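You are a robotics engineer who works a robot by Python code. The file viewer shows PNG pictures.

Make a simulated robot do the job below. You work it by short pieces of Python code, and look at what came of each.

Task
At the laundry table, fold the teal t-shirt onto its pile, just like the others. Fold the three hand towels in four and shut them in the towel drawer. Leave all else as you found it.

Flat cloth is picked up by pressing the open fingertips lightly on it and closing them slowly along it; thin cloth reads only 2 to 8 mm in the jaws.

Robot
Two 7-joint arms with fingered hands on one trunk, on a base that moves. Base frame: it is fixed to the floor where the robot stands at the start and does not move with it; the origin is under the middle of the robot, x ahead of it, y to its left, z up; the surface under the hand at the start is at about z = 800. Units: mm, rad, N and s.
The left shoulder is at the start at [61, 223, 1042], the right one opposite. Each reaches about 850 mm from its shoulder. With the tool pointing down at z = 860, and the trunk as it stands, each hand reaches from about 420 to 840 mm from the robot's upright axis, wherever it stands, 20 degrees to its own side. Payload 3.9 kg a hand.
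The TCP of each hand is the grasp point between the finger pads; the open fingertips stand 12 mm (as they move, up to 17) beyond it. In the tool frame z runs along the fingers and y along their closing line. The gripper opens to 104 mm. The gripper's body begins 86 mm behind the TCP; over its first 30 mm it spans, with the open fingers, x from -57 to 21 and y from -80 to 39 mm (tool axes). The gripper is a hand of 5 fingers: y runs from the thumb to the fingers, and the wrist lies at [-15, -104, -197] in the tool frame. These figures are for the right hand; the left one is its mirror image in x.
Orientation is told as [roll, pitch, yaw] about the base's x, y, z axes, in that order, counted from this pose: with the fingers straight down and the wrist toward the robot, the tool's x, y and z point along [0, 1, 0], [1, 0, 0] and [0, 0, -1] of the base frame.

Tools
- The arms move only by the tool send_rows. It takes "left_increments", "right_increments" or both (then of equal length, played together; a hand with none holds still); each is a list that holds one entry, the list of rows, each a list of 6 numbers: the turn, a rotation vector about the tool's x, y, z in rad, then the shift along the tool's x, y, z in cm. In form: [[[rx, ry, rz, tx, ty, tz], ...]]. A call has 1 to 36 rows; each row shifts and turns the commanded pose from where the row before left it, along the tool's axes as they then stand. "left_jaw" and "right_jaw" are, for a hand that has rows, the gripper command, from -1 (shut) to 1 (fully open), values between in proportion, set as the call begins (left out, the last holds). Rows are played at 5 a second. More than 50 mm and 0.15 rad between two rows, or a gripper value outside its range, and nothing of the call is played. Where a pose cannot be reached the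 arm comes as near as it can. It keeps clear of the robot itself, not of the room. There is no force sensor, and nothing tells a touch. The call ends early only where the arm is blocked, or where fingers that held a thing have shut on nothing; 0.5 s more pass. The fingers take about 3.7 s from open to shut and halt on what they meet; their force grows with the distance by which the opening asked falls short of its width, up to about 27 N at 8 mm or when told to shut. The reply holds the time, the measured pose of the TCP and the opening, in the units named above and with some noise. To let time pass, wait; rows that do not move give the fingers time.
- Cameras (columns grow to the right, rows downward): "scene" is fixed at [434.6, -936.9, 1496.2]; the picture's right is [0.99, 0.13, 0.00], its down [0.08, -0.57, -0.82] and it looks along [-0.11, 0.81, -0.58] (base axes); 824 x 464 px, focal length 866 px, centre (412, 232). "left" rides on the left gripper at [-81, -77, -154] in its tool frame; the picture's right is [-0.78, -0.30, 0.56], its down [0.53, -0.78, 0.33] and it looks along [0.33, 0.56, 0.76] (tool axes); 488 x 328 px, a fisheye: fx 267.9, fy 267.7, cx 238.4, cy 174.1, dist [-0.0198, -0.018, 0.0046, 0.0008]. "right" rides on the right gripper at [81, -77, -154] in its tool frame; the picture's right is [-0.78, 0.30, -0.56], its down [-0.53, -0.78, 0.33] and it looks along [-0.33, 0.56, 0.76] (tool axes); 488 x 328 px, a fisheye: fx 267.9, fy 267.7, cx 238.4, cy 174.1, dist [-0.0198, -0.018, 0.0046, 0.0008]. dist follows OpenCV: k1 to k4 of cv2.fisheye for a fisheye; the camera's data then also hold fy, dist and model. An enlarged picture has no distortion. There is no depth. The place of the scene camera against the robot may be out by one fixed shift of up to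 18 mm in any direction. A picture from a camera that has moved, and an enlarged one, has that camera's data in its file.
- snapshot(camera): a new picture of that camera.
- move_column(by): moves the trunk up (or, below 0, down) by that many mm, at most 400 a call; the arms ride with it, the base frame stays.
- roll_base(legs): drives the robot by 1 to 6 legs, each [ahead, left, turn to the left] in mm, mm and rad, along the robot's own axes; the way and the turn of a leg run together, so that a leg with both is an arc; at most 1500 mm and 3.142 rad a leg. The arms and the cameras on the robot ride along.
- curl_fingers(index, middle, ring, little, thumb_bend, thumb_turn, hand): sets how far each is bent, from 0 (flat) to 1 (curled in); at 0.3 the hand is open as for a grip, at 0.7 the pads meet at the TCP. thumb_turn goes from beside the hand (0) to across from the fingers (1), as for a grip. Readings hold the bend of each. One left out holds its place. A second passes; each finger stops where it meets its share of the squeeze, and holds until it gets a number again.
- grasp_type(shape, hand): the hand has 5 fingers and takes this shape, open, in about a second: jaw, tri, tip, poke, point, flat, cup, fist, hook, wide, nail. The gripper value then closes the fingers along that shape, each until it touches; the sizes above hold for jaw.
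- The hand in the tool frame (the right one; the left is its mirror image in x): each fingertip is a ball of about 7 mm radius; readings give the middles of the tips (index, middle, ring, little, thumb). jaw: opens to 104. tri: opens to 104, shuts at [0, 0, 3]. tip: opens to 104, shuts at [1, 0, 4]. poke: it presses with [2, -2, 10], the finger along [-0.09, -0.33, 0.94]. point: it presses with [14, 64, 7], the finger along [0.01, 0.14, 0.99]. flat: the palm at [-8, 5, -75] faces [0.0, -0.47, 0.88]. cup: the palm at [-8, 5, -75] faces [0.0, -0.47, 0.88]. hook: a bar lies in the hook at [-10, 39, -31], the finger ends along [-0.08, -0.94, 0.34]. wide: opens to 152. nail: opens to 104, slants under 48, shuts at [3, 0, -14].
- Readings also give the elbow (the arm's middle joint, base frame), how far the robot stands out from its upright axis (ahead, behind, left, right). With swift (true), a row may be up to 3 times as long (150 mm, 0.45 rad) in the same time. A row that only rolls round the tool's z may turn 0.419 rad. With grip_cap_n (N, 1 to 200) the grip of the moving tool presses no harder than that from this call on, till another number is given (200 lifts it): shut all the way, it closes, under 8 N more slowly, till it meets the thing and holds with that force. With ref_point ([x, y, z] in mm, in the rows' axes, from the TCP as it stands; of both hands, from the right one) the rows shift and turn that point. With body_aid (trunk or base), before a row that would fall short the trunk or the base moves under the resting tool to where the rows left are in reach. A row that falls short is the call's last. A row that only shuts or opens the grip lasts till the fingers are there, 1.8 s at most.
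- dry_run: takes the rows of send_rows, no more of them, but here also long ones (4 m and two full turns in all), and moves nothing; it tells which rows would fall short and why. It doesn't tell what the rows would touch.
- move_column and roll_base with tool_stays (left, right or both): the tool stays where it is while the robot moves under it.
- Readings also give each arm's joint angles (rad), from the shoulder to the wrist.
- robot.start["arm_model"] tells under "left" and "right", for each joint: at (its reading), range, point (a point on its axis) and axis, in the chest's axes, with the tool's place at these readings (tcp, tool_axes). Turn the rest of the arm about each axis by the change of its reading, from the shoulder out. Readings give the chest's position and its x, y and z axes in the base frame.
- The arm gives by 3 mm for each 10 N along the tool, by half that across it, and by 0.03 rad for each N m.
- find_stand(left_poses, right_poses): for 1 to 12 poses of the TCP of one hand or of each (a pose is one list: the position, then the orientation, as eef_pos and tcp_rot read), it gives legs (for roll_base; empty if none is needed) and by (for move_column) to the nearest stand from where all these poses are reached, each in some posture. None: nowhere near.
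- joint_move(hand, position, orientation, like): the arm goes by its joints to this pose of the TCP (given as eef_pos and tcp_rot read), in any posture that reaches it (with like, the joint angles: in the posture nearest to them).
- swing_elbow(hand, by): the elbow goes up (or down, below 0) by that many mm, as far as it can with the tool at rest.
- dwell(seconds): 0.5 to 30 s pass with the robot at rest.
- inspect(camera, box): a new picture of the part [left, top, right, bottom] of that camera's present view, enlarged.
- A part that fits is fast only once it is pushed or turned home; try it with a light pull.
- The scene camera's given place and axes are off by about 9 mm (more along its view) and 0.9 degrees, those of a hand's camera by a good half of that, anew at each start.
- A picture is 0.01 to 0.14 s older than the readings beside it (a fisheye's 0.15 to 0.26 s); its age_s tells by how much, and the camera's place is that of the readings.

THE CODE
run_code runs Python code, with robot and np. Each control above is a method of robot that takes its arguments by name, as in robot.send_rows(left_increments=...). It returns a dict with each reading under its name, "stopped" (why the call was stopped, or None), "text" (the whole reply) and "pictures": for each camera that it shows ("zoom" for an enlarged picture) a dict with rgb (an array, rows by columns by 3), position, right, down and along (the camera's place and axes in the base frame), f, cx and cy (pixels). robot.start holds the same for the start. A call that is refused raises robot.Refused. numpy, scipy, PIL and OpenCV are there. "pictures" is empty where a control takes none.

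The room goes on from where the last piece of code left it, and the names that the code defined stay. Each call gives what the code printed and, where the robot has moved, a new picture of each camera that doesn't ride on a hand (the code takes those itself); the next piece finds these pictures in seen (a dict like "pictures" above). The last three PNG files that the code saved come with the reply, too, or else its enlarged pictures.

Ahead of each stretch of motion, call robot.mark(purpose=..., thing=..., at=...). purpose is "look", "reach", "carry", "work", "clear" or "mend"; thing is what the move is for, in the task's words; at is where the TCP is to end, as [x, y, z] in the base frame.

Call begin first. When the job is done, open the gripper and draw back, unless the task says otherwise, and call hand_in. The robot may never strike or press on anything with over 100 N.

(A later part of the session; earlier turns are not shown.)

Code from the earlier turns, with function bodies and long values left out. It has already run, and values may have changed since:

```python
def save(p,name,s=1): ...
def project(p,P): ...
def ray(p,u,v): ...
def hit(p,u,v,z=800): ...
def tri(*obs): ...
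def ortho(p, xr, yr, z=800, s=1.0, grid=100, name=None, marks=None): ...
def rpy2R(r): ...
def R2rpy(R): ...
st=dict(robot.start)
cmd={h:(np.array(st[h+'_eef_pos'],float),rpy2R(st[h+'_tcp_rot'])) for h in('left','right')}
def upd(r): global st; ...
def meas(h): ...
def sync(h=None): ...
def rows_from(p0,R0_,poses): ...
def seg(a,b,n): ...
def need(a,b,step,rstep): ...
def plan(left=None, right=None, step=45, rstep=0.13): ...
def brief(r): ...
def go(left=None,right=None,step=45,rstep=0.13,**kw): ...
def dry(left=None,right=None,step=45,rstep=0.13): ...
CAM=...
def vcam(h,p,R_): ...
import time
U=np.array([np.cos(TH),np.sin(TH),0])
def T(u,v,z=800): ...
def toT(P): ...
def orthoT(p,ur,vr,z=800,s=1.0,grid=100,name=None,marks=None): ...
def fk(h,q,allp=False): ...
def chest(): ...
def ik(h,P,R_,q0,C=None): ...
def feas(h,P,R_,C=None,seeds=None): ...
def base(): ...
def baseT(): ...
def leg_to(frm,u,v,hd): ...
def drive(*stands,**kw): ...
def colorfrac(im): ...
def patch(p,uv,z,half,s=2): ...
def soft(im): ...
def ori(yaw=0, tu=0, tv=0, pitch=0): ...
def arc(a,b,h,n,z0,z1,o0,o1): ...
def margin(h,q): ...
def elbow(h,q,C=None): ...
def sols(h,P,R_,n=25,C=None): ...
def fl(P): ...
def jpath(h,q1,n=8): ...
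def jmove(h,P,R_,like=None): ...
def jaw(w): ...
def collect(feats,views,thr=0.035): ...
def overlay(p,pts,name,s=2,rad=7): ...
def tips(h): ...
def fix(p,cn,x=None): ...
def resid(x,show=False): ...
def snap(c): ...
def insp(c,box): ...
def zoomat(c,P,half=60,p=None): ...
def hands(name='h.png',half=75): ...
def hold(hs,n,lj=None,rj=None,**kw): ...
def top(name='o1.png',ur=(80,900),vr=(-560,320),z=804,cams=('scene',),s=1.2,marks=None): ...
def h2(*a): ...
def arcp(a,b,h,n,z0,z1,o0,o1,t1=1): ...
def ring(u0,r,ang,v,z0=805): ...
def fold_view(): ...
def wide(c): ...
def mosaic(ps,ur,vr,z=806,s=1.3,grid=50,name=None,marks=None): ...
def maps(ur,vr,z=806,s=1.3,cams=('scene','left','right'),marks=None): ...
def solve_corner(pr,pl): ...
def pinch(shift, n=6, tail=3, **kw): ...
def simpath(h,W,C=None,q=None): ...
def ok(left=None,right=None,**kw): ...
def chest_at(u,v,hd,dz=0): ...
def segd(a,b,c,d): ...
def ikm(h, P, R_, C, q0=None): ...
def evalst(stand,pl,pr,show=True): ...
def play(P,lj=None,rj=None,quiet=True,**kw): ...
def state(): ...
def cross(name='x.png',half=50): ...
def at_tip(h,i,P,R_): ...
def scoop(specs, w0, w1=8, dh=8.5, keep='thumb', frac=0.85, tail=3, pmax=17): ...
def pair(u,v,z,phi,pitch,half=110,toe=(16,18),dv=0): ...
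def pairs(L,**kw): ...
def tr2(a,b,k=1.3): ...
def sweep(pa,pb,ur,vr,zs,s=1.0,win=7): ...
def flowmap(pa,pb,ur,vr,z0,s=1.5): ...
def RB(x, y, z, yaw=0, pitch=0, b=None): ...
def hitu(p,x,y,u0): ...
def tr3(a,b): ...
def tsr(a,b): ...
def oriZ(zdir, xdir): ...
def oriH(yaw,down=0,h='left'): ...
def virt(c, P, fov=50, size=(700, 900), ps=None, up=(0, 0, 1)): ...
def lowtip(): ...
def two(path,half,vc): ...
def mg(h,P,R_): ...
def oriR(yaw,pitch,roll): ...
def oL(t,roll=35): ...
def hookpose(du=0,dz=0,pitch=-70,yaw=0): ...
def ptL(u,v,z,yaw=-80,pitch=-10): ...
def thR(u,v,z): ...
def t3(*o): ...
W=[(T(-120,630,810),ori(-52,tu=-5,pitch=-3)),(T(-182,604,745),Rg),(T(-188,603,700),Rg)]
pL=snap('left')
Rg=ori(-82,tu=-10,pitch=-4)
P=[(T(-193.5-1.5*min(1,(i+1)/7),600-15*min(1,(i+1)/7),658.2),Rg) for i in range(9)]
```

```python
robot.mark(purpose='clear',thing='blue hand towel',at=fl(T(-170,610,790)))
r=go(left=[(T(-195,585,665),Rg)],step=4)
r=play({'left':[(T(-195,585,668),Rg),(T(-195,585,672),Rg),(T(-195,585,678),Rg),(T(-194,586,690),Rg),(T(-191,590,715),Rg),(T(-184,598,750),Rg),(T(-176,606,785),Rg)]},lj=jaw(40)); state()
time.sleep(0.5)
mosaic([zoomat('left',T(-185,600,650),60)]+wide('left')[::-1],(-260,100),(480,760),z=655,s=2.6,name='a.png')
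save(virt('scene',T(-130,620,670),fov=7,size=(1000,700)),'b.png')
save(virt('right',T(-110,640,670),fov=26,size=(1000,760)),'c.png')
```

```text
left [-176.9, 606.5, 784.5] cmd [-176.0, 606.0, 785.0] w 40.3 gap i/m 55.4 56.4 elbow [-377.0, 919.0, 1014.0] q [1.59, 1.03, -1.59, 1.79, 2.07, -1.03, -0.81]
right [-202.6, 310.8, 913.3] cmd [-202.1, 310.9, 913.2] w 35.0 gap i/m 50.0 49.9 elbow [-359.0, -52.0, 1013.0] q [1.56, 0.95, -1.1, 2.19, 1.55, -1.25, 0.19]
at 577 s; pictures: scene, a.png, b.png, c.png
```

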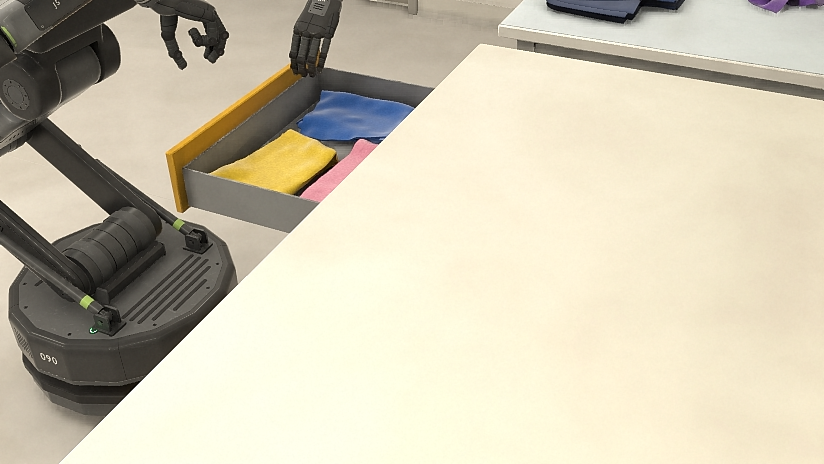

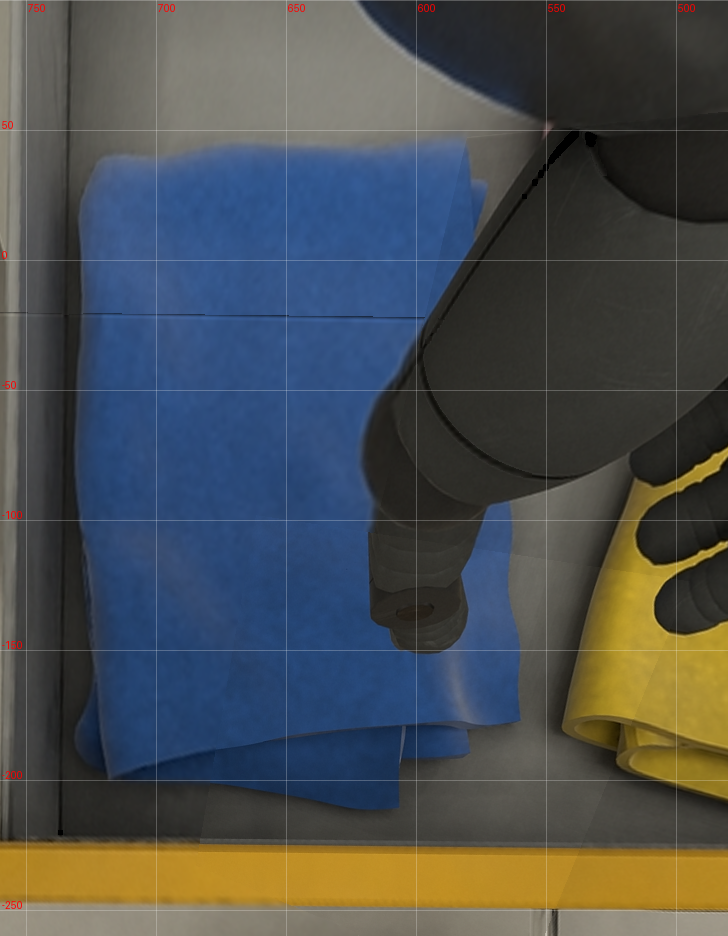

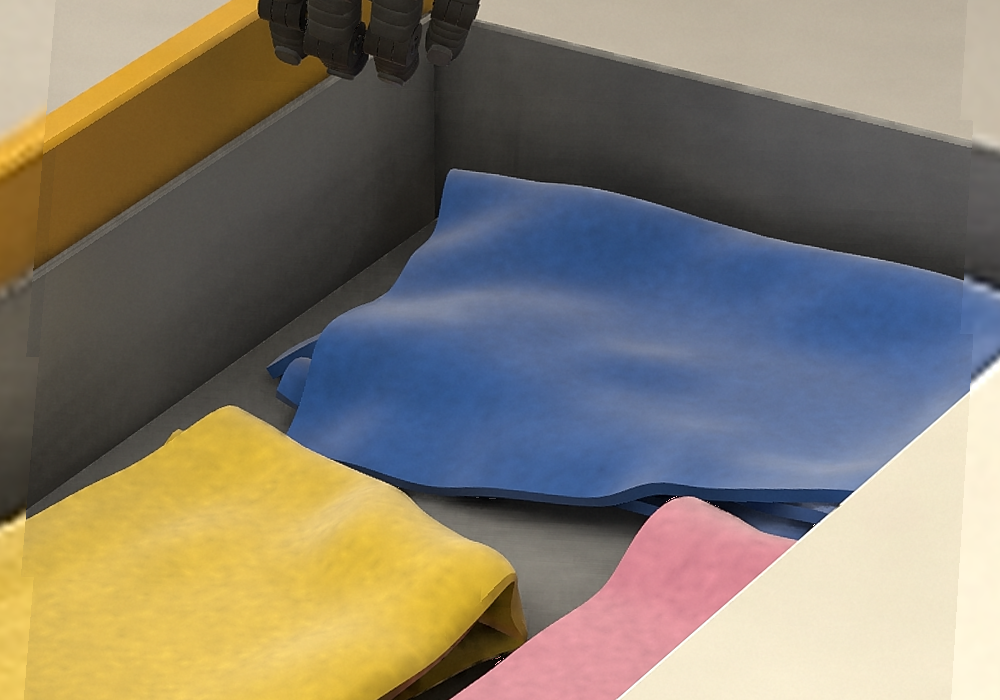

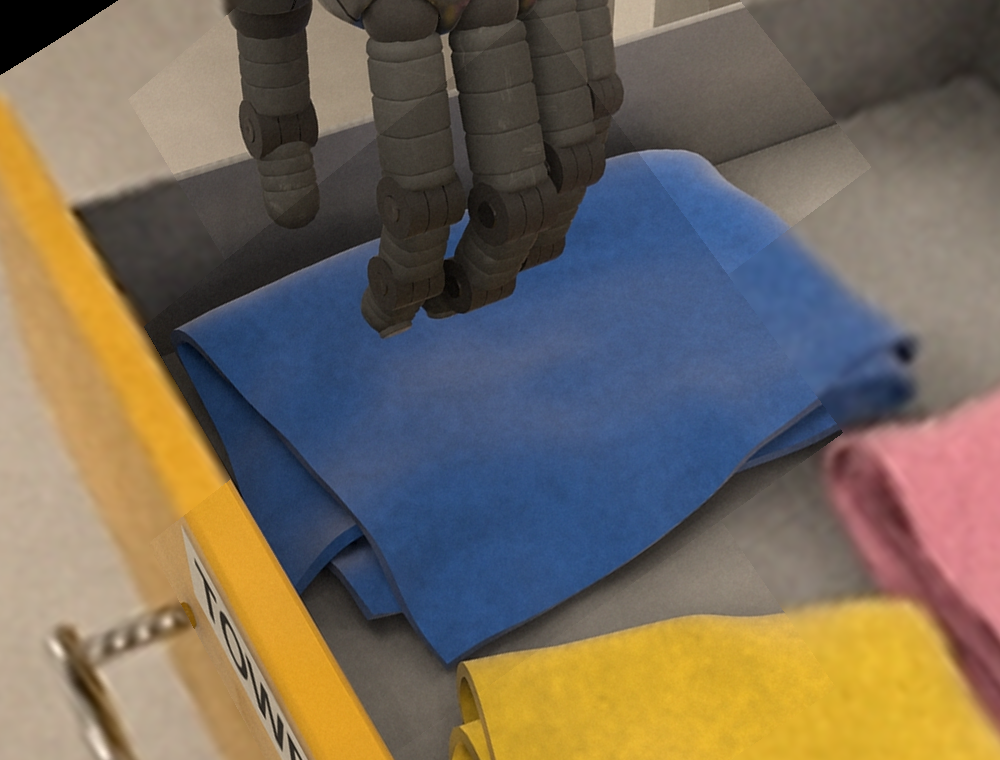

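```python
SPH=[((-6,7,4),7.5),((11,7,4),7.5),((27,8,0),7.5),((42,10,-12),7),((0,-8,3),7.5)]+[((x,24,-12),9.5) for x in(-8,11,28)]+[((x,42,-38),11) for x in(-10,10,29)]+[((45,35,-45),10)]+[((x,38,-80),13) for x in(-12,10,30,47)]
def pushpose(s,v,z,R_):
    e=[(R_@np.array(c))@U+r_ for c,r_ in SPH]; k=int(np.argmax(e))
    return (T(s-e[k],v,z),R_),k
def Rp(t): return ori(-55+40*t,tu=18*(1-t),pitch=-38-24*t)
Wa=[(T(-250,630,810),ori(-72,tu=5,pitch=-15)),(T(-295,650,775),ori(-60,tu=14,pitch=-30))]
Wp=[]
for s in(-275,-249,-160,-60,40,100,121):
    t=np.clip((s+249)/320,0,1); P,k=pushpose(s,650,712-20*t,Rp(t)); Wp.append(P)
    print(s,k,toT(P[0]).round(),'cam',toT(P[0]+P[1]@CAM['left']['pos']).round(),'pip',toT(P[0]+P[1]@np.array([10,42,-38.])).round(),'mcp',toT(P[0]+P[1]@np.array([30,38,-80.])).round())
simpath('left',Wa+Wp); print(ok(Wa+Wp,None,step=30))
pL=snap('left'); 
for x,y in []: pass
mosaic(wide('left')[::-1],(-330,-180),(380,780),z=756,s=2.4,name='a.png')
```

```text
-275 3 [-310.  650.  712.] cam [-481.  731.  734.] pip [-314.  648.  769.] mcp [-324.  683.  798.]
-249 3 [-284.  650.  712.] cam [-455.  731.  734.] pip [-288.  648.  769.] mcp [-298.  683.  798.]
-160 3 [-191.  650.  706.] cam [-373.  705.  721.] pip [-195.  655.  764.] mcp [-210.  692.  788.]
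-60 7 [-85. 650. 700.] cam [-274.  669.  710.] pip [-91. 661. 756.] mcp [-113.  696.  776.]
40 2 [ 20. 650. 694.] cam [-169.  629.  699.] pip [ 11. 663. 749.] mcp [-20. 695. 766.]
100 2 [ 82. 650. 692.] cam [-105.  616.  696.] pip [ 71. 663. 747.] mcp [ 39. 693. 763.]
121 2 [103. 650. 692.] cam [-84. 616. 696.] pip [ 92. 663. 747.] mcp [ 60. 693. 763.]
left [-250.  630.  810.] err 0.0 0.0 q [ 1.53  1.5  -1.62  2.27  2.01 -0.57 -0.9 ] elbow [-519.  976. 1033.] wrist [-297.  779.  970.]
left [-295.  650.  775.] err 1.8 0.009 q [ 2.07  1.87 -2.55  2.32  2.84 -0.36 -2.17] elbow [-637.  966. 1000.] wrist [-403.  821.  874.]
left [-310.  650.  712.] err 46.0 0.227 q [ 1.98  1.96 -2.55  2.29  2.84 -0.43 -2.31] elbow [-668.  957. 1000.] wrist [-433.  837.  852.]
left [-284.  650.  712.] err 49.2 0.252 q [ 2.02  1.89 -2.55  2.28  2.84 -0.38 -2.25] elbow [-643.  965. 1002.] wrist [-410.  834.  860.]
left [-191.  650.  706.] err 70.9 0.445 q [ 2.14  1.63 -2.55  2.25  2.84 -0.05 -1.87] elbow [-561.  978. 1025.] wrist [-345.  812.  891.]
left [-85. 650. 700.] err 0.0 0.0 q [ 1.48  0.93 -2.4   1.65  1.67  1.16 -0.35] elbow [-364.  904.  974.] wrist [-268.  777.  715.]
left [ 20. 650. 694.] err 0.0 0.0 q [ 1.39  0.72 -2.24  1.35  1.94  1.15 -0.32] elbow [-323.  853.  941.] wrist [-186.  736.  697.]
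left [ 82. 650. 692.] err 0.0 0.0 q [ 1.36  0.57 -2.19  1.09  2.01  1.07 -0.24] elbow [-302.  814.  924.] wrist [-130.  722.  692.]
left [103. 650. 692.] err 0.0 0.0 q [ 1.35  0.52 -2.18  0.97  2.    1.03 -0.17] elbow [-295.  798.  919.] wrist [-109.  722.  692.]
True
at 577 s; pictures: scene, a.png
```

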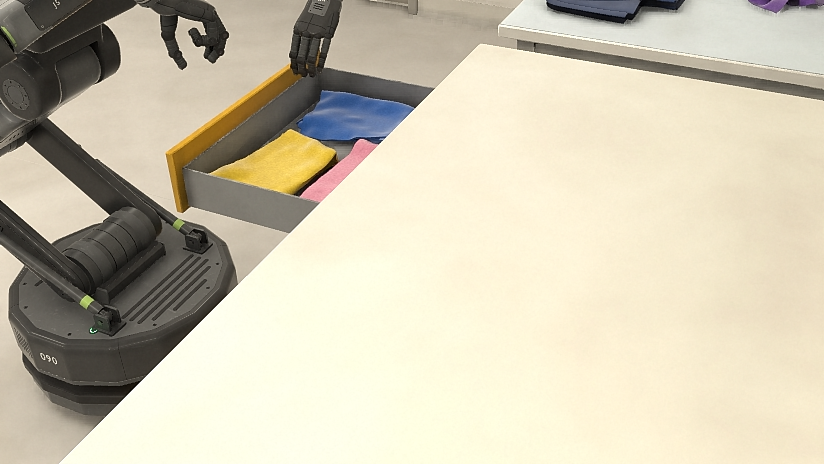

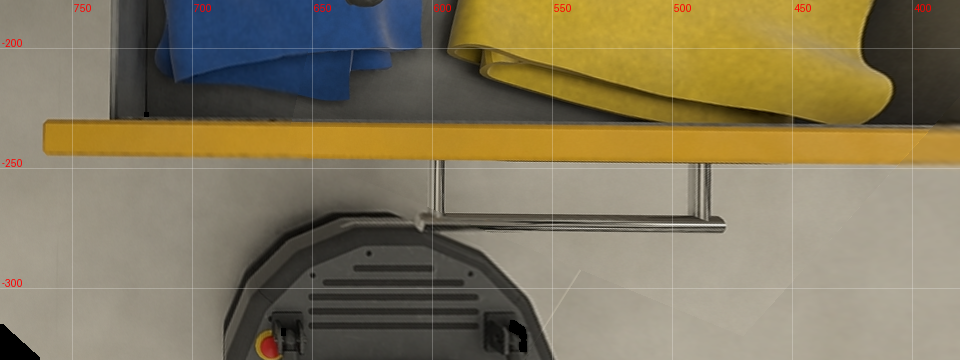

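```python
def trial(y0,y1,p0,p1,z0,z1,v0=660,v1=650,show=True):
    Rp=lambda t: ori(y0+(y1-y0)*t,pitch=p0+(p1-p0)*t)
    Wp=[]
    for s in(-272,-247,-160,-60,40,100,121):
        t=np.clip((s+247)/330,0,1); P,k=pushpose(s,v0+(v1-v0)*t,z0+(z1-z0)*t,Rp(t)); Wp.append(P)
        if show: print(s,k,toT(P[0]).round(),'contact',toT(P[0]+P[1]@np.array(SPH[k][0])).round(),'cam',toT(P[0]+P[1]@CAM['left']['pos']).round())
    Wa=[(T(-250,630,805),ori(-72,tu=-5,pitch=0)),(T(toT(Wp[0][0])[0]+5,v0-5,775),Rp(0))]
    simpath('left',Wa+Wp); print(ok(Wa+Wp,None,step=30)); return Wa,Wp
Wa,Wp=trial(-50,-8,2,-28,675,668)
```

```text
-272 15 [-347.  660.  675.] contact [-285.  659.  754.] cam [-455.  663.  832.]
-247 15 [-322.  660.  675.] contact [-260.  659.  754.] cam [-430.  663.  832.]
-160 15 [-226.  657.  673.] contact [-173.  675.  757.] cam [-348.  652.  818.]
-60 10 [-111.  654.  671.] contact [-71. 667. 719.] cam [-250.  632.  800.]
40 10 [  0. 651. 669.] contact [ 29. 674. 721.] cam [-148.  604.  778.]
100 10 [ 66. 650. 668.] contact [ 89. 676. 721.] cam [-84. 589. 768.]
121 10 [ 87. 650. 668.] contact [110. 676. 721.] cam [-63. 589. 768.]
left [-250.  630.  805.] err 0.0 0.0 q [ 1.64  1.29 -1.59  2.2   1.8  -0.94 -0.44] elbow [-451.  959. 1031.] wrist [-251.  734. 1003.]
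left [-342.  655.  775.] err 17.7 0.097 q [ 1.24  1.63 -1.43  2.49  1.41 -0.73 -0.05] elbow [-557.  978. 1045.] wrist [-361.  760.  968.]
left [-347.  660.  675.] err 0.0 0.0 q [ 0.97  1.52 -1.6   2.45  0.63 -0.55  0.4 ] elbow [-534.  976. 1016.] wrist [-398.  744.  876.]
left [-322.  660.  675.] err 0.0 0.0 q [ 1.02  1.47 -1.57  2.39  0.75 -0.56  0.33] elbow [-521.  974. 1008.] wrist [-373.  744.  876.]
left [-226.  657.  673.] err 0.0 0.0 q [ 1.01  1.33 -1.46  2.19  0.65 -0.5   0.56] elbow [-487.  964.  980.] wrist [-313.  747.  859.]
left [-111.  654.  671.] err 0.0 0.0 q [ 0.92  1.12 -1.27  1.94  0.43 -0.5   0.83] elbow [-447.  936.  929.] wrist [-241.  735.  835.]
left [  0. 651. 669.] err 0.0 0.0 q [ 0.86  0.84 -1.07  1.63  0.16 -0.54  1.01] elbow [-406.  882.  870.] wrist [-167.  707.  806.]
left [ 66. 650. 668.] err 0.0 0.0 q [ 0.91  0.66 -1.01  1.37  0.04 -0.5   1.04] elbow [-373.  838.  850.] wrist [-115.  691.  793.]
left [ 87. 650. 668.] err 0.0 0.0 q [ 0.96  0.62 -1.04  1.27  0.08 -0.46  1.02] elbow [-358.  826.  855.] wrist [-94. 691. 793.]
28 rows: ['left hand would fall short: row 6, 7 (row 6: joint 4 at its end (1 is at the shoulder); short by 5.0 mm and 0.017 rad; another posture of the arm reaches the last pose; with body_aid the robot looks for a place from which the rows are in reach)']
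False
at 577 s; pictures: scene
```

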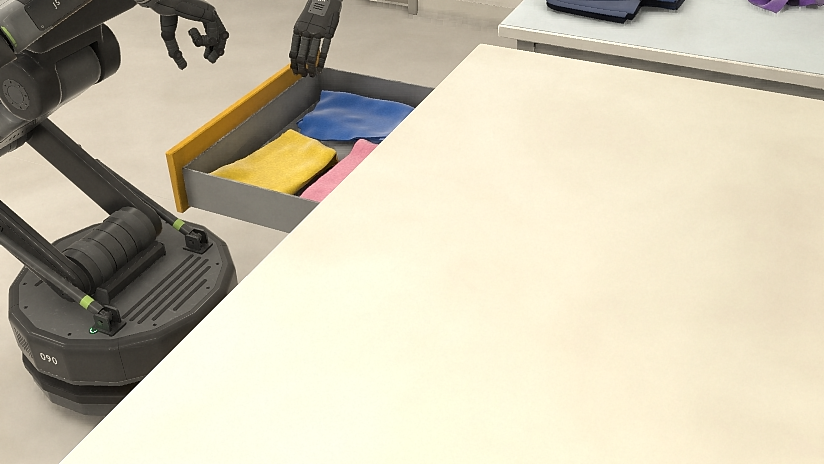

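```python
C=chest_at(-695,428,0)
def mk(y0=-38,y1=-8,p0=-10,p1=-28,z0=672,z1=668,v0=665,v1=650):
    Rp=lambda t: ori(y0+(y1-y0)*t,pitch=p0+(p1-p0)*t)
    def at(s):
        t=np.clip((s+247)/330,0,1); return pushpose(s,v0+(v1-v0)*t,z0+(z1-z0)*t,Rp(t))
    return at,Rp
at,Rp=mk()
Wp=[]
for s in(-270,-247,-160,-60,40,100,121):
    P,k=at(s); Wp.append(P); print(s,k,toT(P[0]).round(),'contact',toT(P[0]+P[1]@np.array(SPH[k][0])).round(),'mcp',toT(P[0]+P[1]@np.array([47,38,-80.])).round())
Wa=[(T(-248,606,785),cmd['left'][1]),(T(-305,645,785),ori(-58,tu=-3,pitch=-7)),(T(-332,662,740),Rp(0))]
simpath('left',Wa+Wp,C=C)
```

```text
-270 15 [-330.  665.  672.] contact [-283.  688.  757.] mcp [-283.  688.  757.]
-247 15 [-307.  665.  672.] contact [-260.  688.  757.] mcp [-260.  688.  757.]
-160 10 [-212.  661.  671.] contact [-171.  671.  718.] mcp [-175.  693.  758.]
-60 10 [-106.  656.  670.] contact [-71. 674. 720.] mcp [-82. 697. 758.]
40 10 [  2. 652. 669.] contact [ 29. 676. 721.] mcp [ 11. 698. 757.]
100 10 [ 66. 650. 668.] contact [ 89. 676. 721.] mcp [ 68. 697. 756.]
121 10 [ 87. 650. 668.] contact [110. 676. 721.] mcp [ 89. 697. 756.]
left [-248.  606.  785.] err 0.0 0.0 q [ 1.59  1.01 -1.58  1.77  2.08 -1.03 -0.81] elbow [-446.  919. 1012.] wrist [-217.  725.  972.]
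left [-305.  645.  785.] err 0.0 0.0 q [ 1.54  1.4  -1.62  2.23  1.62 -0.68 -0.27] elbow [-562.  971. 1026.] wrist [-350.  761.  971.]
left [-332.  662.  740.] err 0.0 0.0 q [ 1.33  1.53 -1.71  2.41  0.64 -0.48  0.64] elbow [-607.  979. 1026.] wrist [-431.  758.  916.]
left [-330.  665.  672.] err 0.0 0.0 q [ 1.11  1.43 -1.69  2.27  0.24 -0.38  0.92] elbow [-583.  973. 1000.] wrist [-429.  761.  848.]
left [-307.  665.  672.] err 0.0 0.0 q [ 1.17  1.38 -1.71  2.21  0.36 -0.37  0.84] elbow [-569.  970.  996.] wrist [-406.  761.  848.]
left [-212.  661.  671.] err 0.0 0.0 q [ 1.16  1.2  -1.58  1.99  0.32 -0.4   0.99] elbow [-522.  950.  965.] wrist [-336.  750.  835.]
left [-106.  656.  670.] err 0.0 0.0 q [ 1.13  0.98 -1.45  1.7   0.24 -0.42  1.1 ] elbow [-471.  913.  928.] wrist [-256.  730.  819.]
left [  2. 652. 669.] err 0.0 0.0 q [ 1.14  0.71 -1.34  1.3   0.14 -0.41  1.17] elbow [-419.  850.  895.] wrist [-170.  704.  801.]
left [ 66. 650. 668.] err 0.0 0.0 q [ 1.19  0.51 -1.32  0.96  0.12 -0.31  1.18] elbow [-382.  796.  890.] wrist [-115.  691.  793.]
left [ 87. 650. 668.] err 0.0 0.0 q [ 1.25  0.44 -1.38  0.79  0.19 -0.23  1.16] elbow [-366.  773.  898.] wrist [-94. 691. 793.]
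at 577 s; pictures: none, as the robot has not moved
```

```python
for ub,kw in [(-685,dict(y0=-34,y1=-12,p0=-14,p1=-25,z0=678,z1=676,v0=668,v1=655))]:
    C=chest_at(ub,428,0); at,Rp=mk(**kw); Wp=[]
    for s in(-265,-247,-160,-60,40,100,121):
        P,k=at(s); Wp.append(P); print(s,k,toT(P[0]).round(),'contact',toT(P[0]+P[1]@np.array(SPH[k][0])).round(),'mcp',toT(P[0]+P[1]@np.array([47,38,-80.])).round())
    Wa=[(T(-177+ub+624,606,785),cmd['left'][1]),(T(-295,645,783),ori(-62,tu=-3,pitch=-7)),(T(-322,664,735),ori(-44,pitch=-12))]
    simpath('left',Wa+Wp,C=C)
```

```text
-265 11 [-319.  668.  678.] contact [-275.  692.  730.] mcp [-278.  697.  765.]
-247 11 [-301.  668.  678.] contact [-257.  692.  730.] mcp [-260.  697.  765.]
-160 10 [-210.  665.  677.] contact [-171.  676.  726.] mcp [-177.  700.  765.]
-60 10 [-106.  661.  677.] contact [-71. 678. 727.] mcp [-81. 701. 765.]
40 10 [ -1. 657. 676.] contact [ 29. 679. 728.] mcp [ 14. 701. 765.]
100 10 [ 61. 655. 676.] contact [ 89. 679. 728.] mcp [ 72. 701. 765.]
121 10 [ 82. 655. 676.] contact [110. 679. 728.] mcp [ 93. 701. 765.]
left [-238.  606.  785.] err 0.0 0.0 q [ 1.59  1.01 -1.58  1.77  2.08 -1.03 -0.81] elbow [-436.  919. 1012.] wrist [-207.  725.  972.]
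left [-295.  645.  783.] err 0.0 0.0 q [ 1.55  1.39 -1.62  2.2   1.71 -0.7  -0.41] elbow [-547.  970. 1025.] wrist [-332.  765.  968.]
left [-322.  664.  735.] err 0.0 0.0 q [ 1.35  1.55 -1.75  2.36  0.85 -0.35  0.35] elbow [-602.  979. 1028.] wrist [-414.  774.  906.]
left [-319.  668.  678.] err 0.0 0.0 q [ 0.98  1.46 -1.61  2.29 -0.08 -0.39  1.23] elbow [-584.  975. 1001.] wrist [-434.  764.  844.]
left [-301.  668.  678.] err 0.0 0.0 q [ 1.03  1.42 -1.62  2.25  0.02 -0.38  1.16] elbow [-574.  973.  996.] wrist [-416.  764.  844.]
left [-210.  665.  677.] err 0.0 0.0 q [ 1.13  1.24 -1.59  2.04  0.14 -0.41  1.17] elbow [-523.  955.  969.] wrist [-342.  752.  836.]
left [-106.  661.  677.] err 0.0 0.0 q [ 1.2   1.02 -1.55  1.74  0.2  -0.42  1.19] elbow [-464.  921.  944.] wrist [-255.  736.  826.]
left [ -1. 657. 676.] err 0.0 0.0 q [ 1.26  0.77 -1.52  1.35  0.23 -0.37  1.21] elbow [-405.  866.  925.] wrist [-166.  716.  815.]
left [ 61. 655. 676.] err 0.0 0.0 q [ 1.32  0.59 -1.56  1.03  0.3  -0.27  1.19] elbow [-367.  818.  925.] wrist [-110.  707.  811.]
left [ 82. 655. 676.] err 0.0 0.0 q [ 1.37  0.52 -1.65  0.88  0.39 -0.19  1.17] elbow [-351.  796.  932.] wrist [-89. 707. 811.]
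at 577 s; pictures: none, as the robot has not moved
```

```python
robot.mark(purpose='reach',thing='towel drawer',at=fl(at(-247)[0][0]))
r=drive((-685,428,0))
Wa=[(T(-295,645,783),ori(-62,tu=-3,pitch=-7)),(T(-324,664,735),ori(-44,pitch=-12)),at(-265)[0]]
Wp=[at(s)[0] for s in(-247,-230,-160,-60,40,80,100,128)]
if ok(Wa+Wp,None,step=32):
    r=go(left=Wa,step=30,lj=-1); state()
    time.sleep(0.5)
    save(snap('left'),'a.png',2)
    save(virt('scene',T(-280,660,720),fov=8,size=(1000,700)),'b.png')
    save(snap('right'),'c.png',2)
```

```text
legs [[-61.43   0.18   0.  ]] -> baseT [-6.814e+02  4.237e+02  1.000e-01] stopped None
left [-320.3, 668.1, 677.6] cmd [-319.3, 668.0, 678.0] w 0.0 gap i/m 10.4 11.8 elbow [-582.0, 973.0, 1008.0] q [1.1, 1.46, -1.74, 2.3, -0.15, -0.39, 1.3]
right [-263.5, 312.7, 913.6] cmd [-262.8, 312.3, 913.1] w 35.0 gap i/m 50.0 49.9 elbow [-417.0, -52.0, 1013.0] q [1.56, 0.94, -1.1, 2.19, 1.55, -1.25, 0.19]
at 581 s; pictures: scene, a.png, b.png, c.png
```

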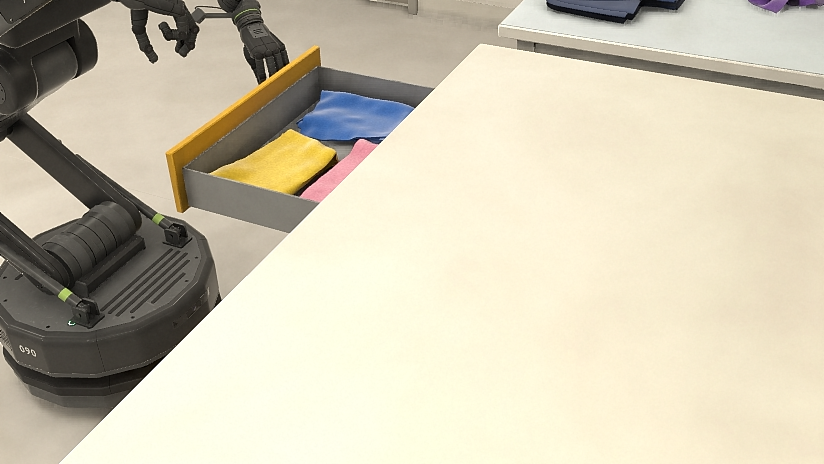

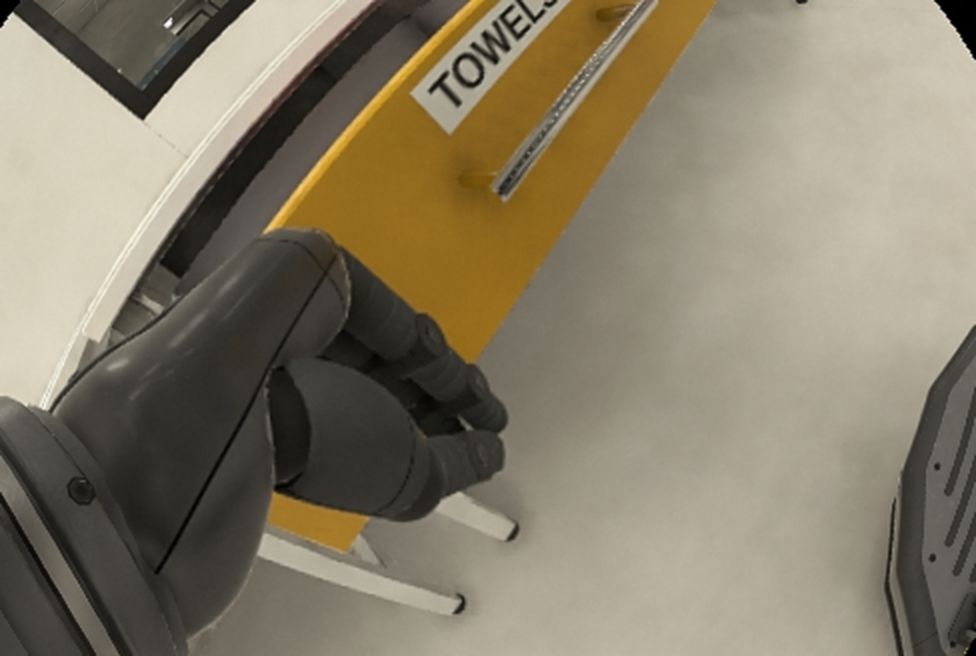

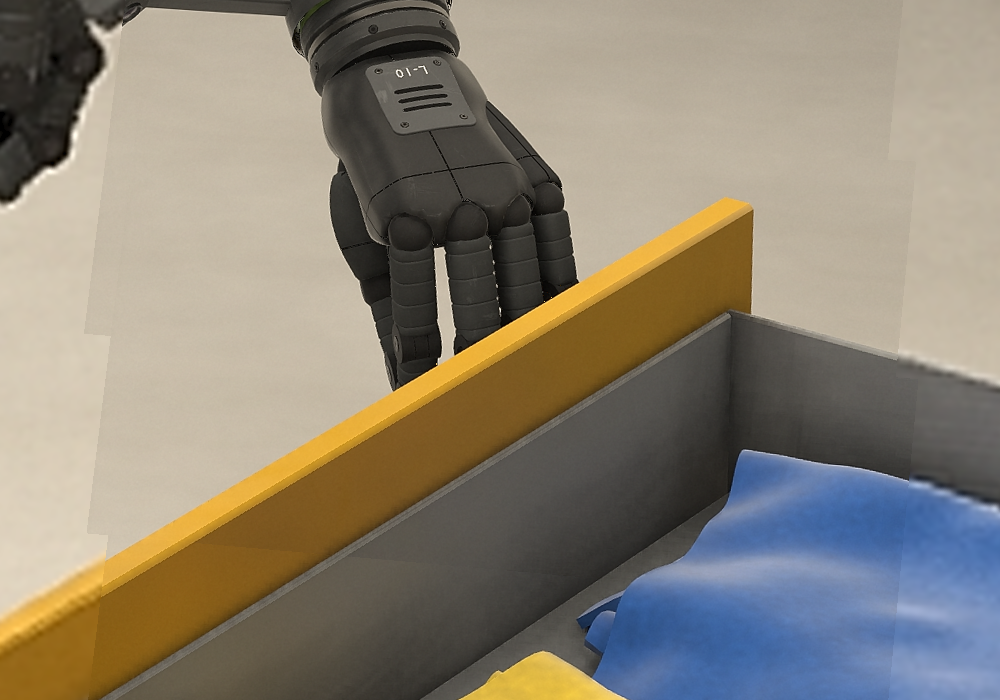

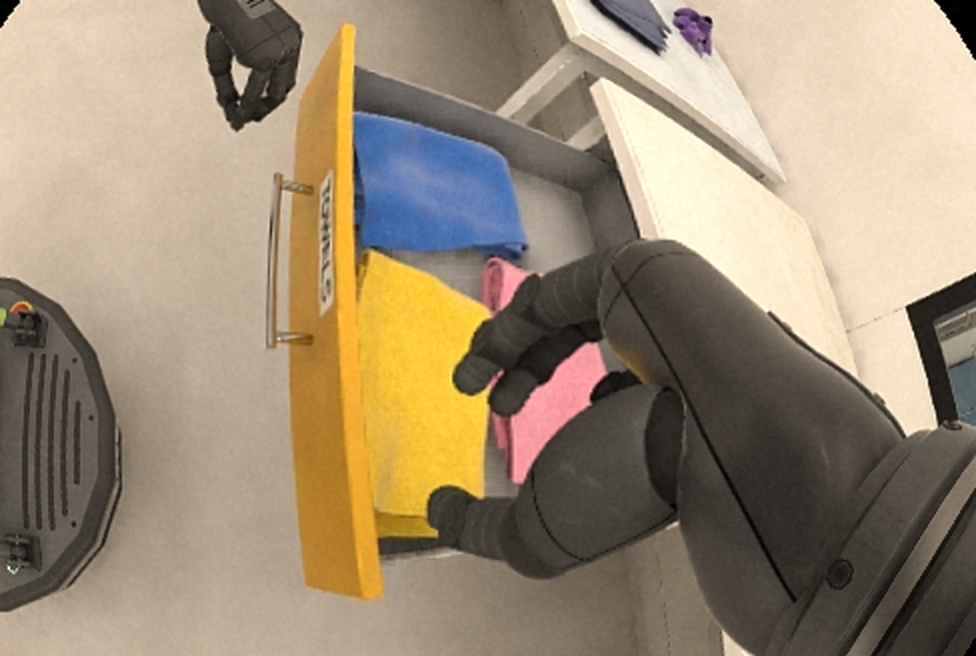

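```python
robot.mark(purpose='work',thing='towel drawer',at=fl(at(121)[0][0]))
W=[at(s)[0] for s in(-232,-200,-160,-60,35,63,75)]
r=go(left=W,step=[11,18,24,27,26,15,7]); state()
time.sleep(0.5)
save(snap('left'),'a.png',2)
pR=virt('right',T(100,560,720),fov=40,size=(1100,760)); save(pR,'b.png')
save(snap('right'),'c.png',2)
```

```text
left [32.3, 651.4, 675.1] cmd [36.0, 655.3, 676.0] w 0.0 gap i/m 11.9 11.0 elbow [-384.0, 842.0, 925.0] q [1.29, 0.69, -1.55, 1.22, 0.15, -0.34, 1.31]
right [-263.4, 311.9, 913.4] cmd [-262.8, 312.3, 913.1] w 35.0 gap i/m 50.0 49.9 elbow [-417.0, -52.0, 1013.0] q [1.56, 0.94, -1.1, 2.19, 1.55, -1.25, 0.19]
at 586 s; pictures: scene, a.png, b.png, c.png
```

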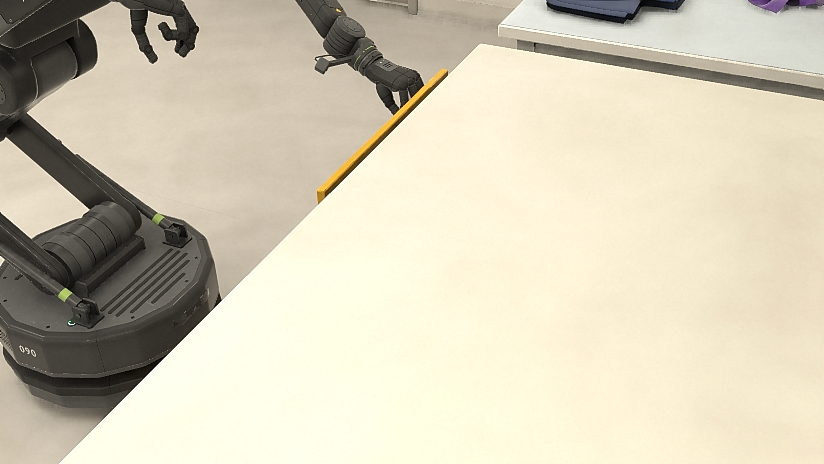

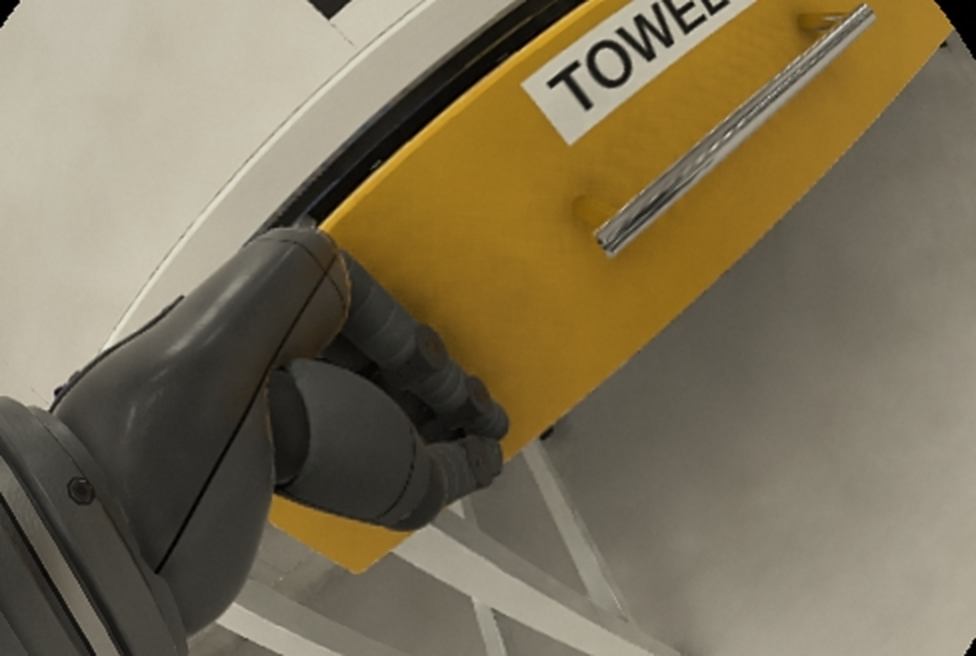

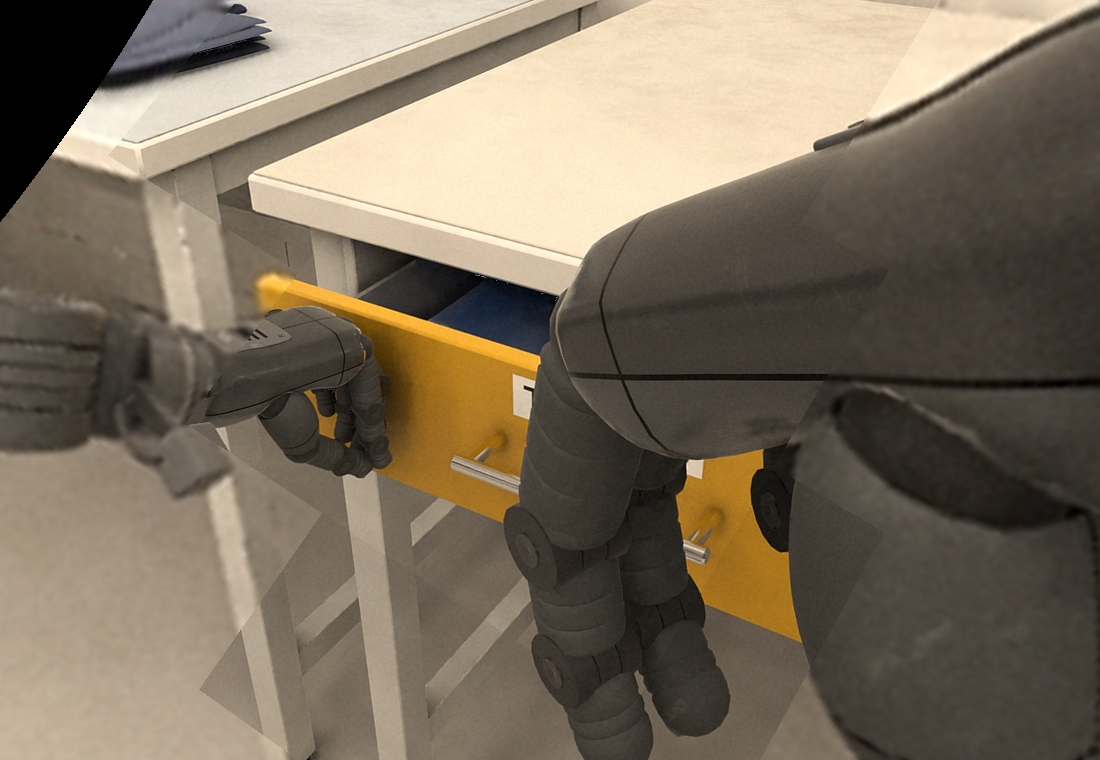

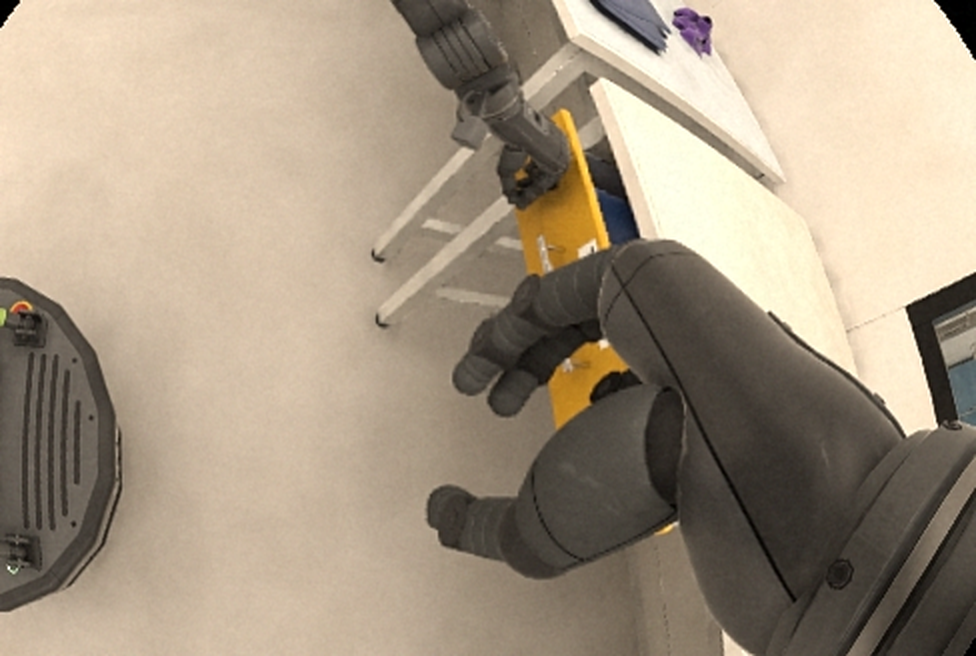

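```python
pS=virt('scene',T(60,600,750),fov=7,size=(1100,760)); save(pS,'a.png')
mosaic([insp('scene',[300,50,480,220])],(0,160),(220,800),z=756,s=1.8,name='b.png')
pR=virt('right',T(70,670,740),fov=16,size=(1100,760)); save(pR,'c.png')
```

```text
at 586 s; pictures: a.png, b.png, c.png
```

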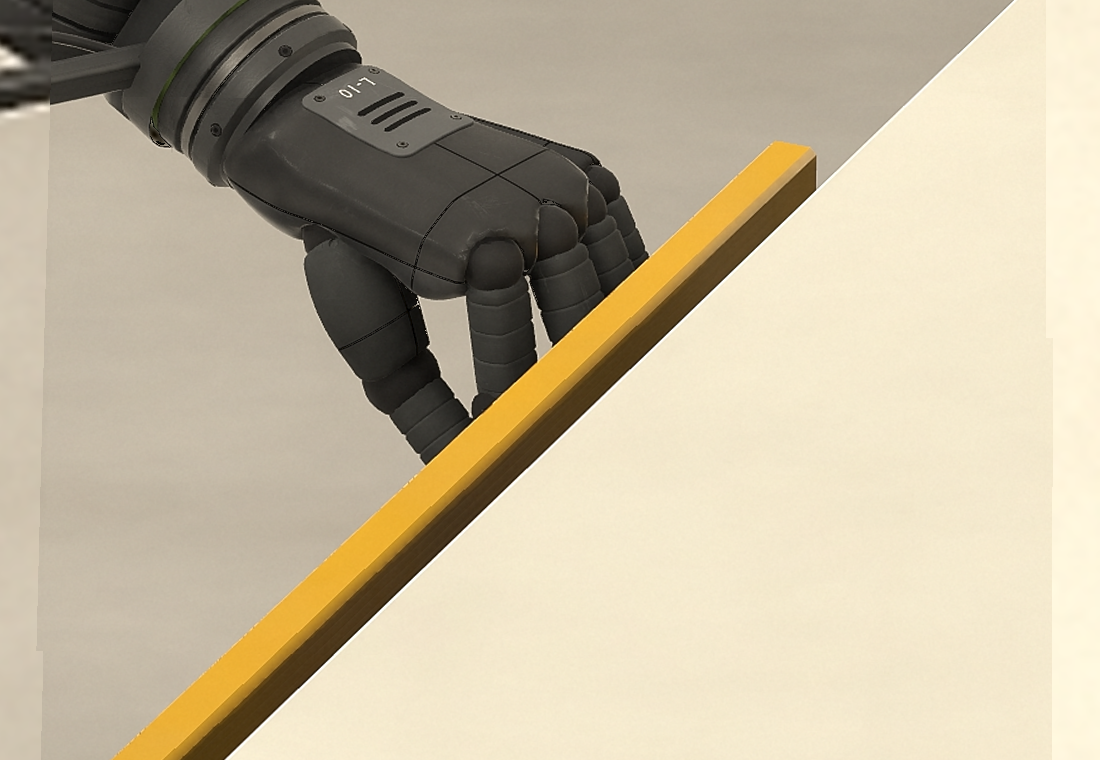

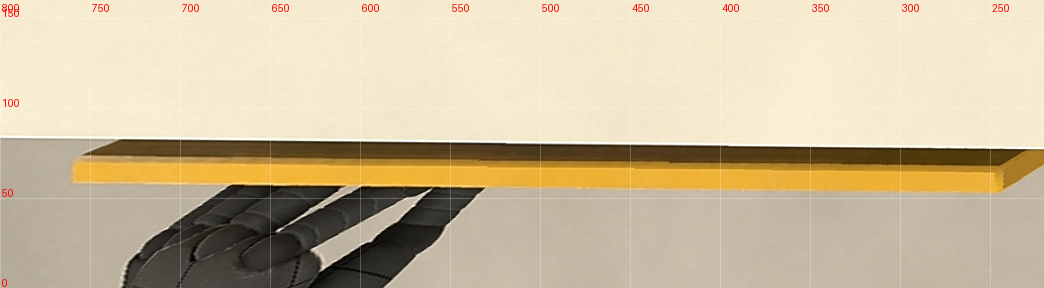

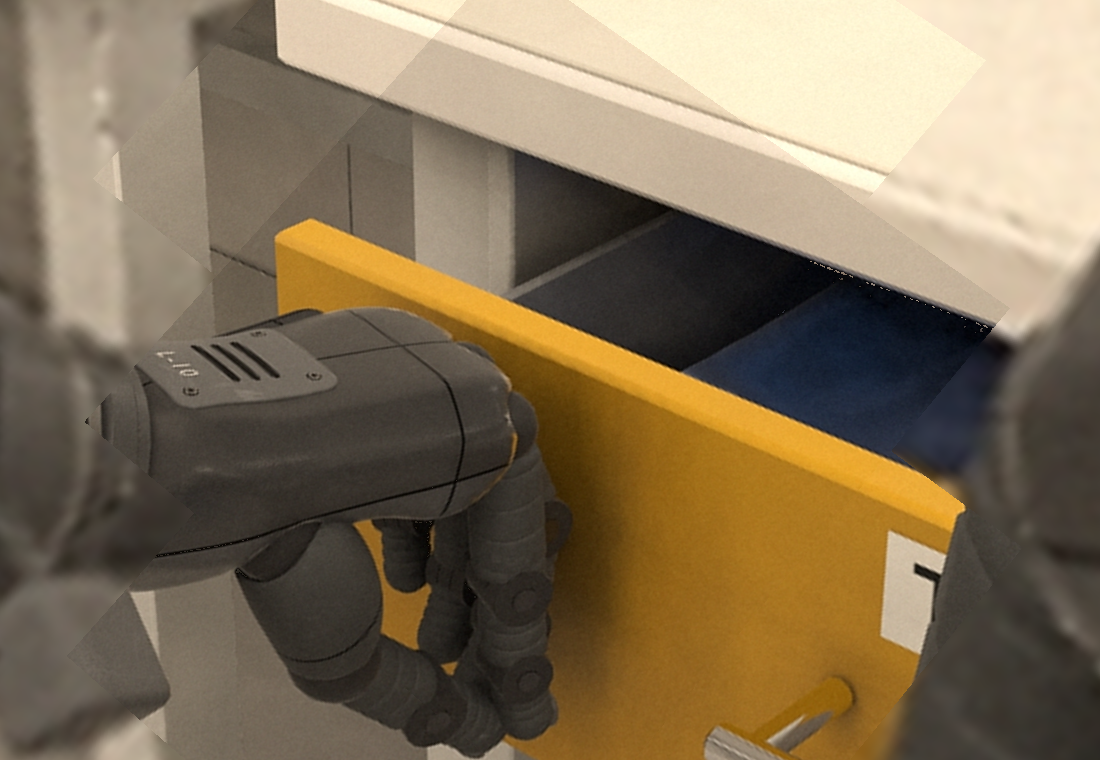

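```python
p0,R0=cmd['left']
W=[(p0+U*30+np.array([0,0,-3.]),R0),(p0+U*56+np.array([0,0,-4.]),R0),(p0+U*68+np.array([0,0,-4.]),R0)]
assert ok(W+[(p0+U*85+np.array([0,0,-4.]),R0)],None,step=12)
r=go(left=W,step=[11,10,4])
print('cmd',toT(cmd['left'][0]).round(1),'meas',toT(meas('left')[0]).round(1),st['left_fingertips'])
time.sleep(0.5)
pR=virt('right',T(110,670,740),fov=16,size=(1100,760)); save(pR,'c.png')
save(snap('left'),'a.png',2)
```

```text
cmd [104.  655.3 672. ] meas [100.7 653.1 674. ] [[-6.1, -0.4, 3.3], [11.2, -2.6, 2.3], [26.6, -1.4, -1.5], [42.7, 6.0, -12.2], [0.7, -9.7, 1.7]]
at 588 s; pictures: scene, c.png, a.png
```

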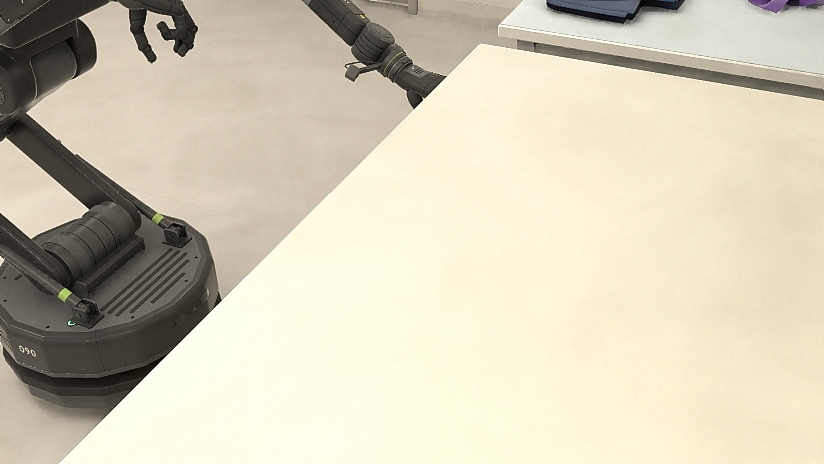

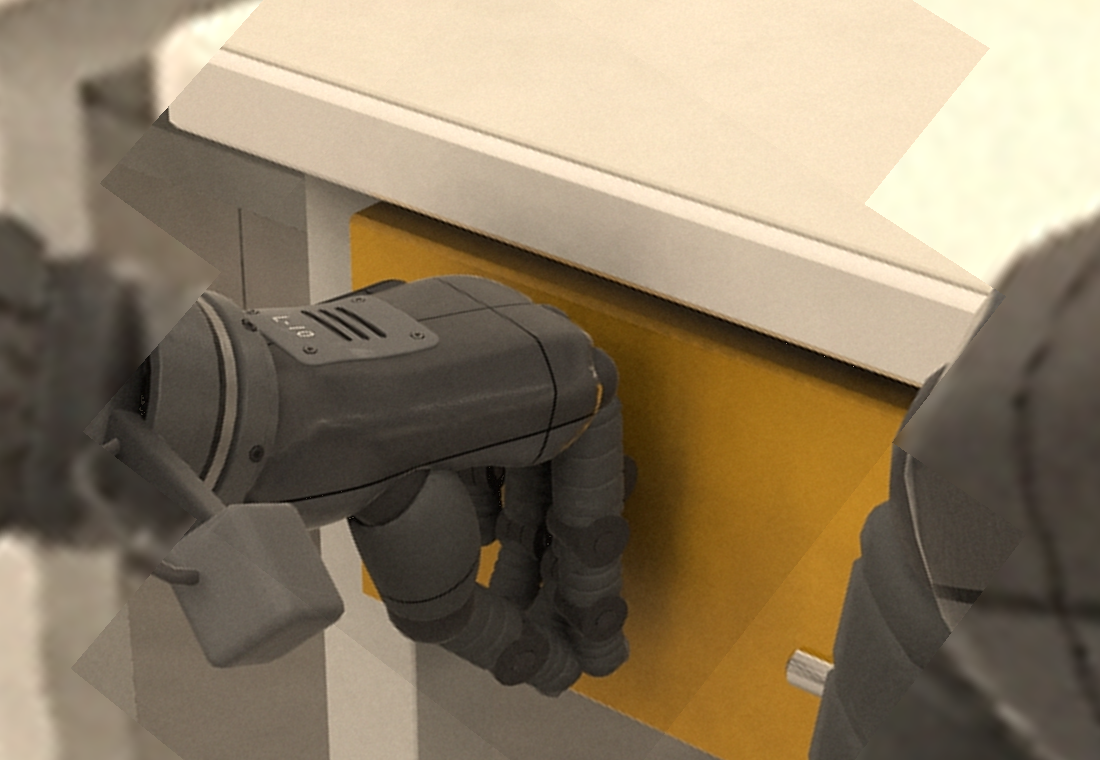

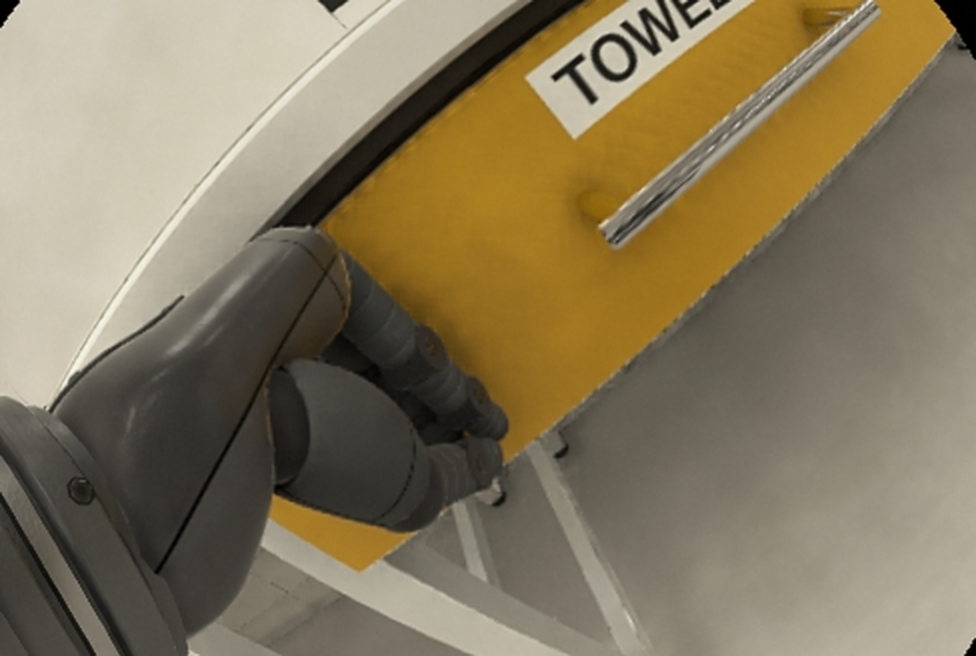

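```python
def edge():
    time.sleep(0.35); p=virt('right',T(110,670,740),fov=16,size=(1100,760)); im=p['rgb'].astype(int)
    row=im[225:260].mean(0); m=(row[:,0]-row[:,2]>70); m[:300]=False
    return int(np.argmax(m)),p
e0,_=edge(); print('edge',e0)
for i in range(5):
    p,R_=cmd['left']; r=go(left=[(p+U*3.5,R_)],step=4)
    lag=toT(cmd['left'][0])[0]-toT(meas('left')[0])[0]; e,pR=edge()
    print('cmd',toT(cmd['left'][0]).round(1),'meas',toT(meas('left')[0]).round(1),'lag',round(lag,1),'edge',e)
    if lag>5.2 or e-e0<=1 or r.get('bad'): break
    e0=e
save(pR,'c.png')
```

```text
edge 350
cmd [107.5 655.3 672. ] meas [100.8 657.9 669.3] lag 6.7 edge 351
at 588 s; pictures: scene, c.png
```

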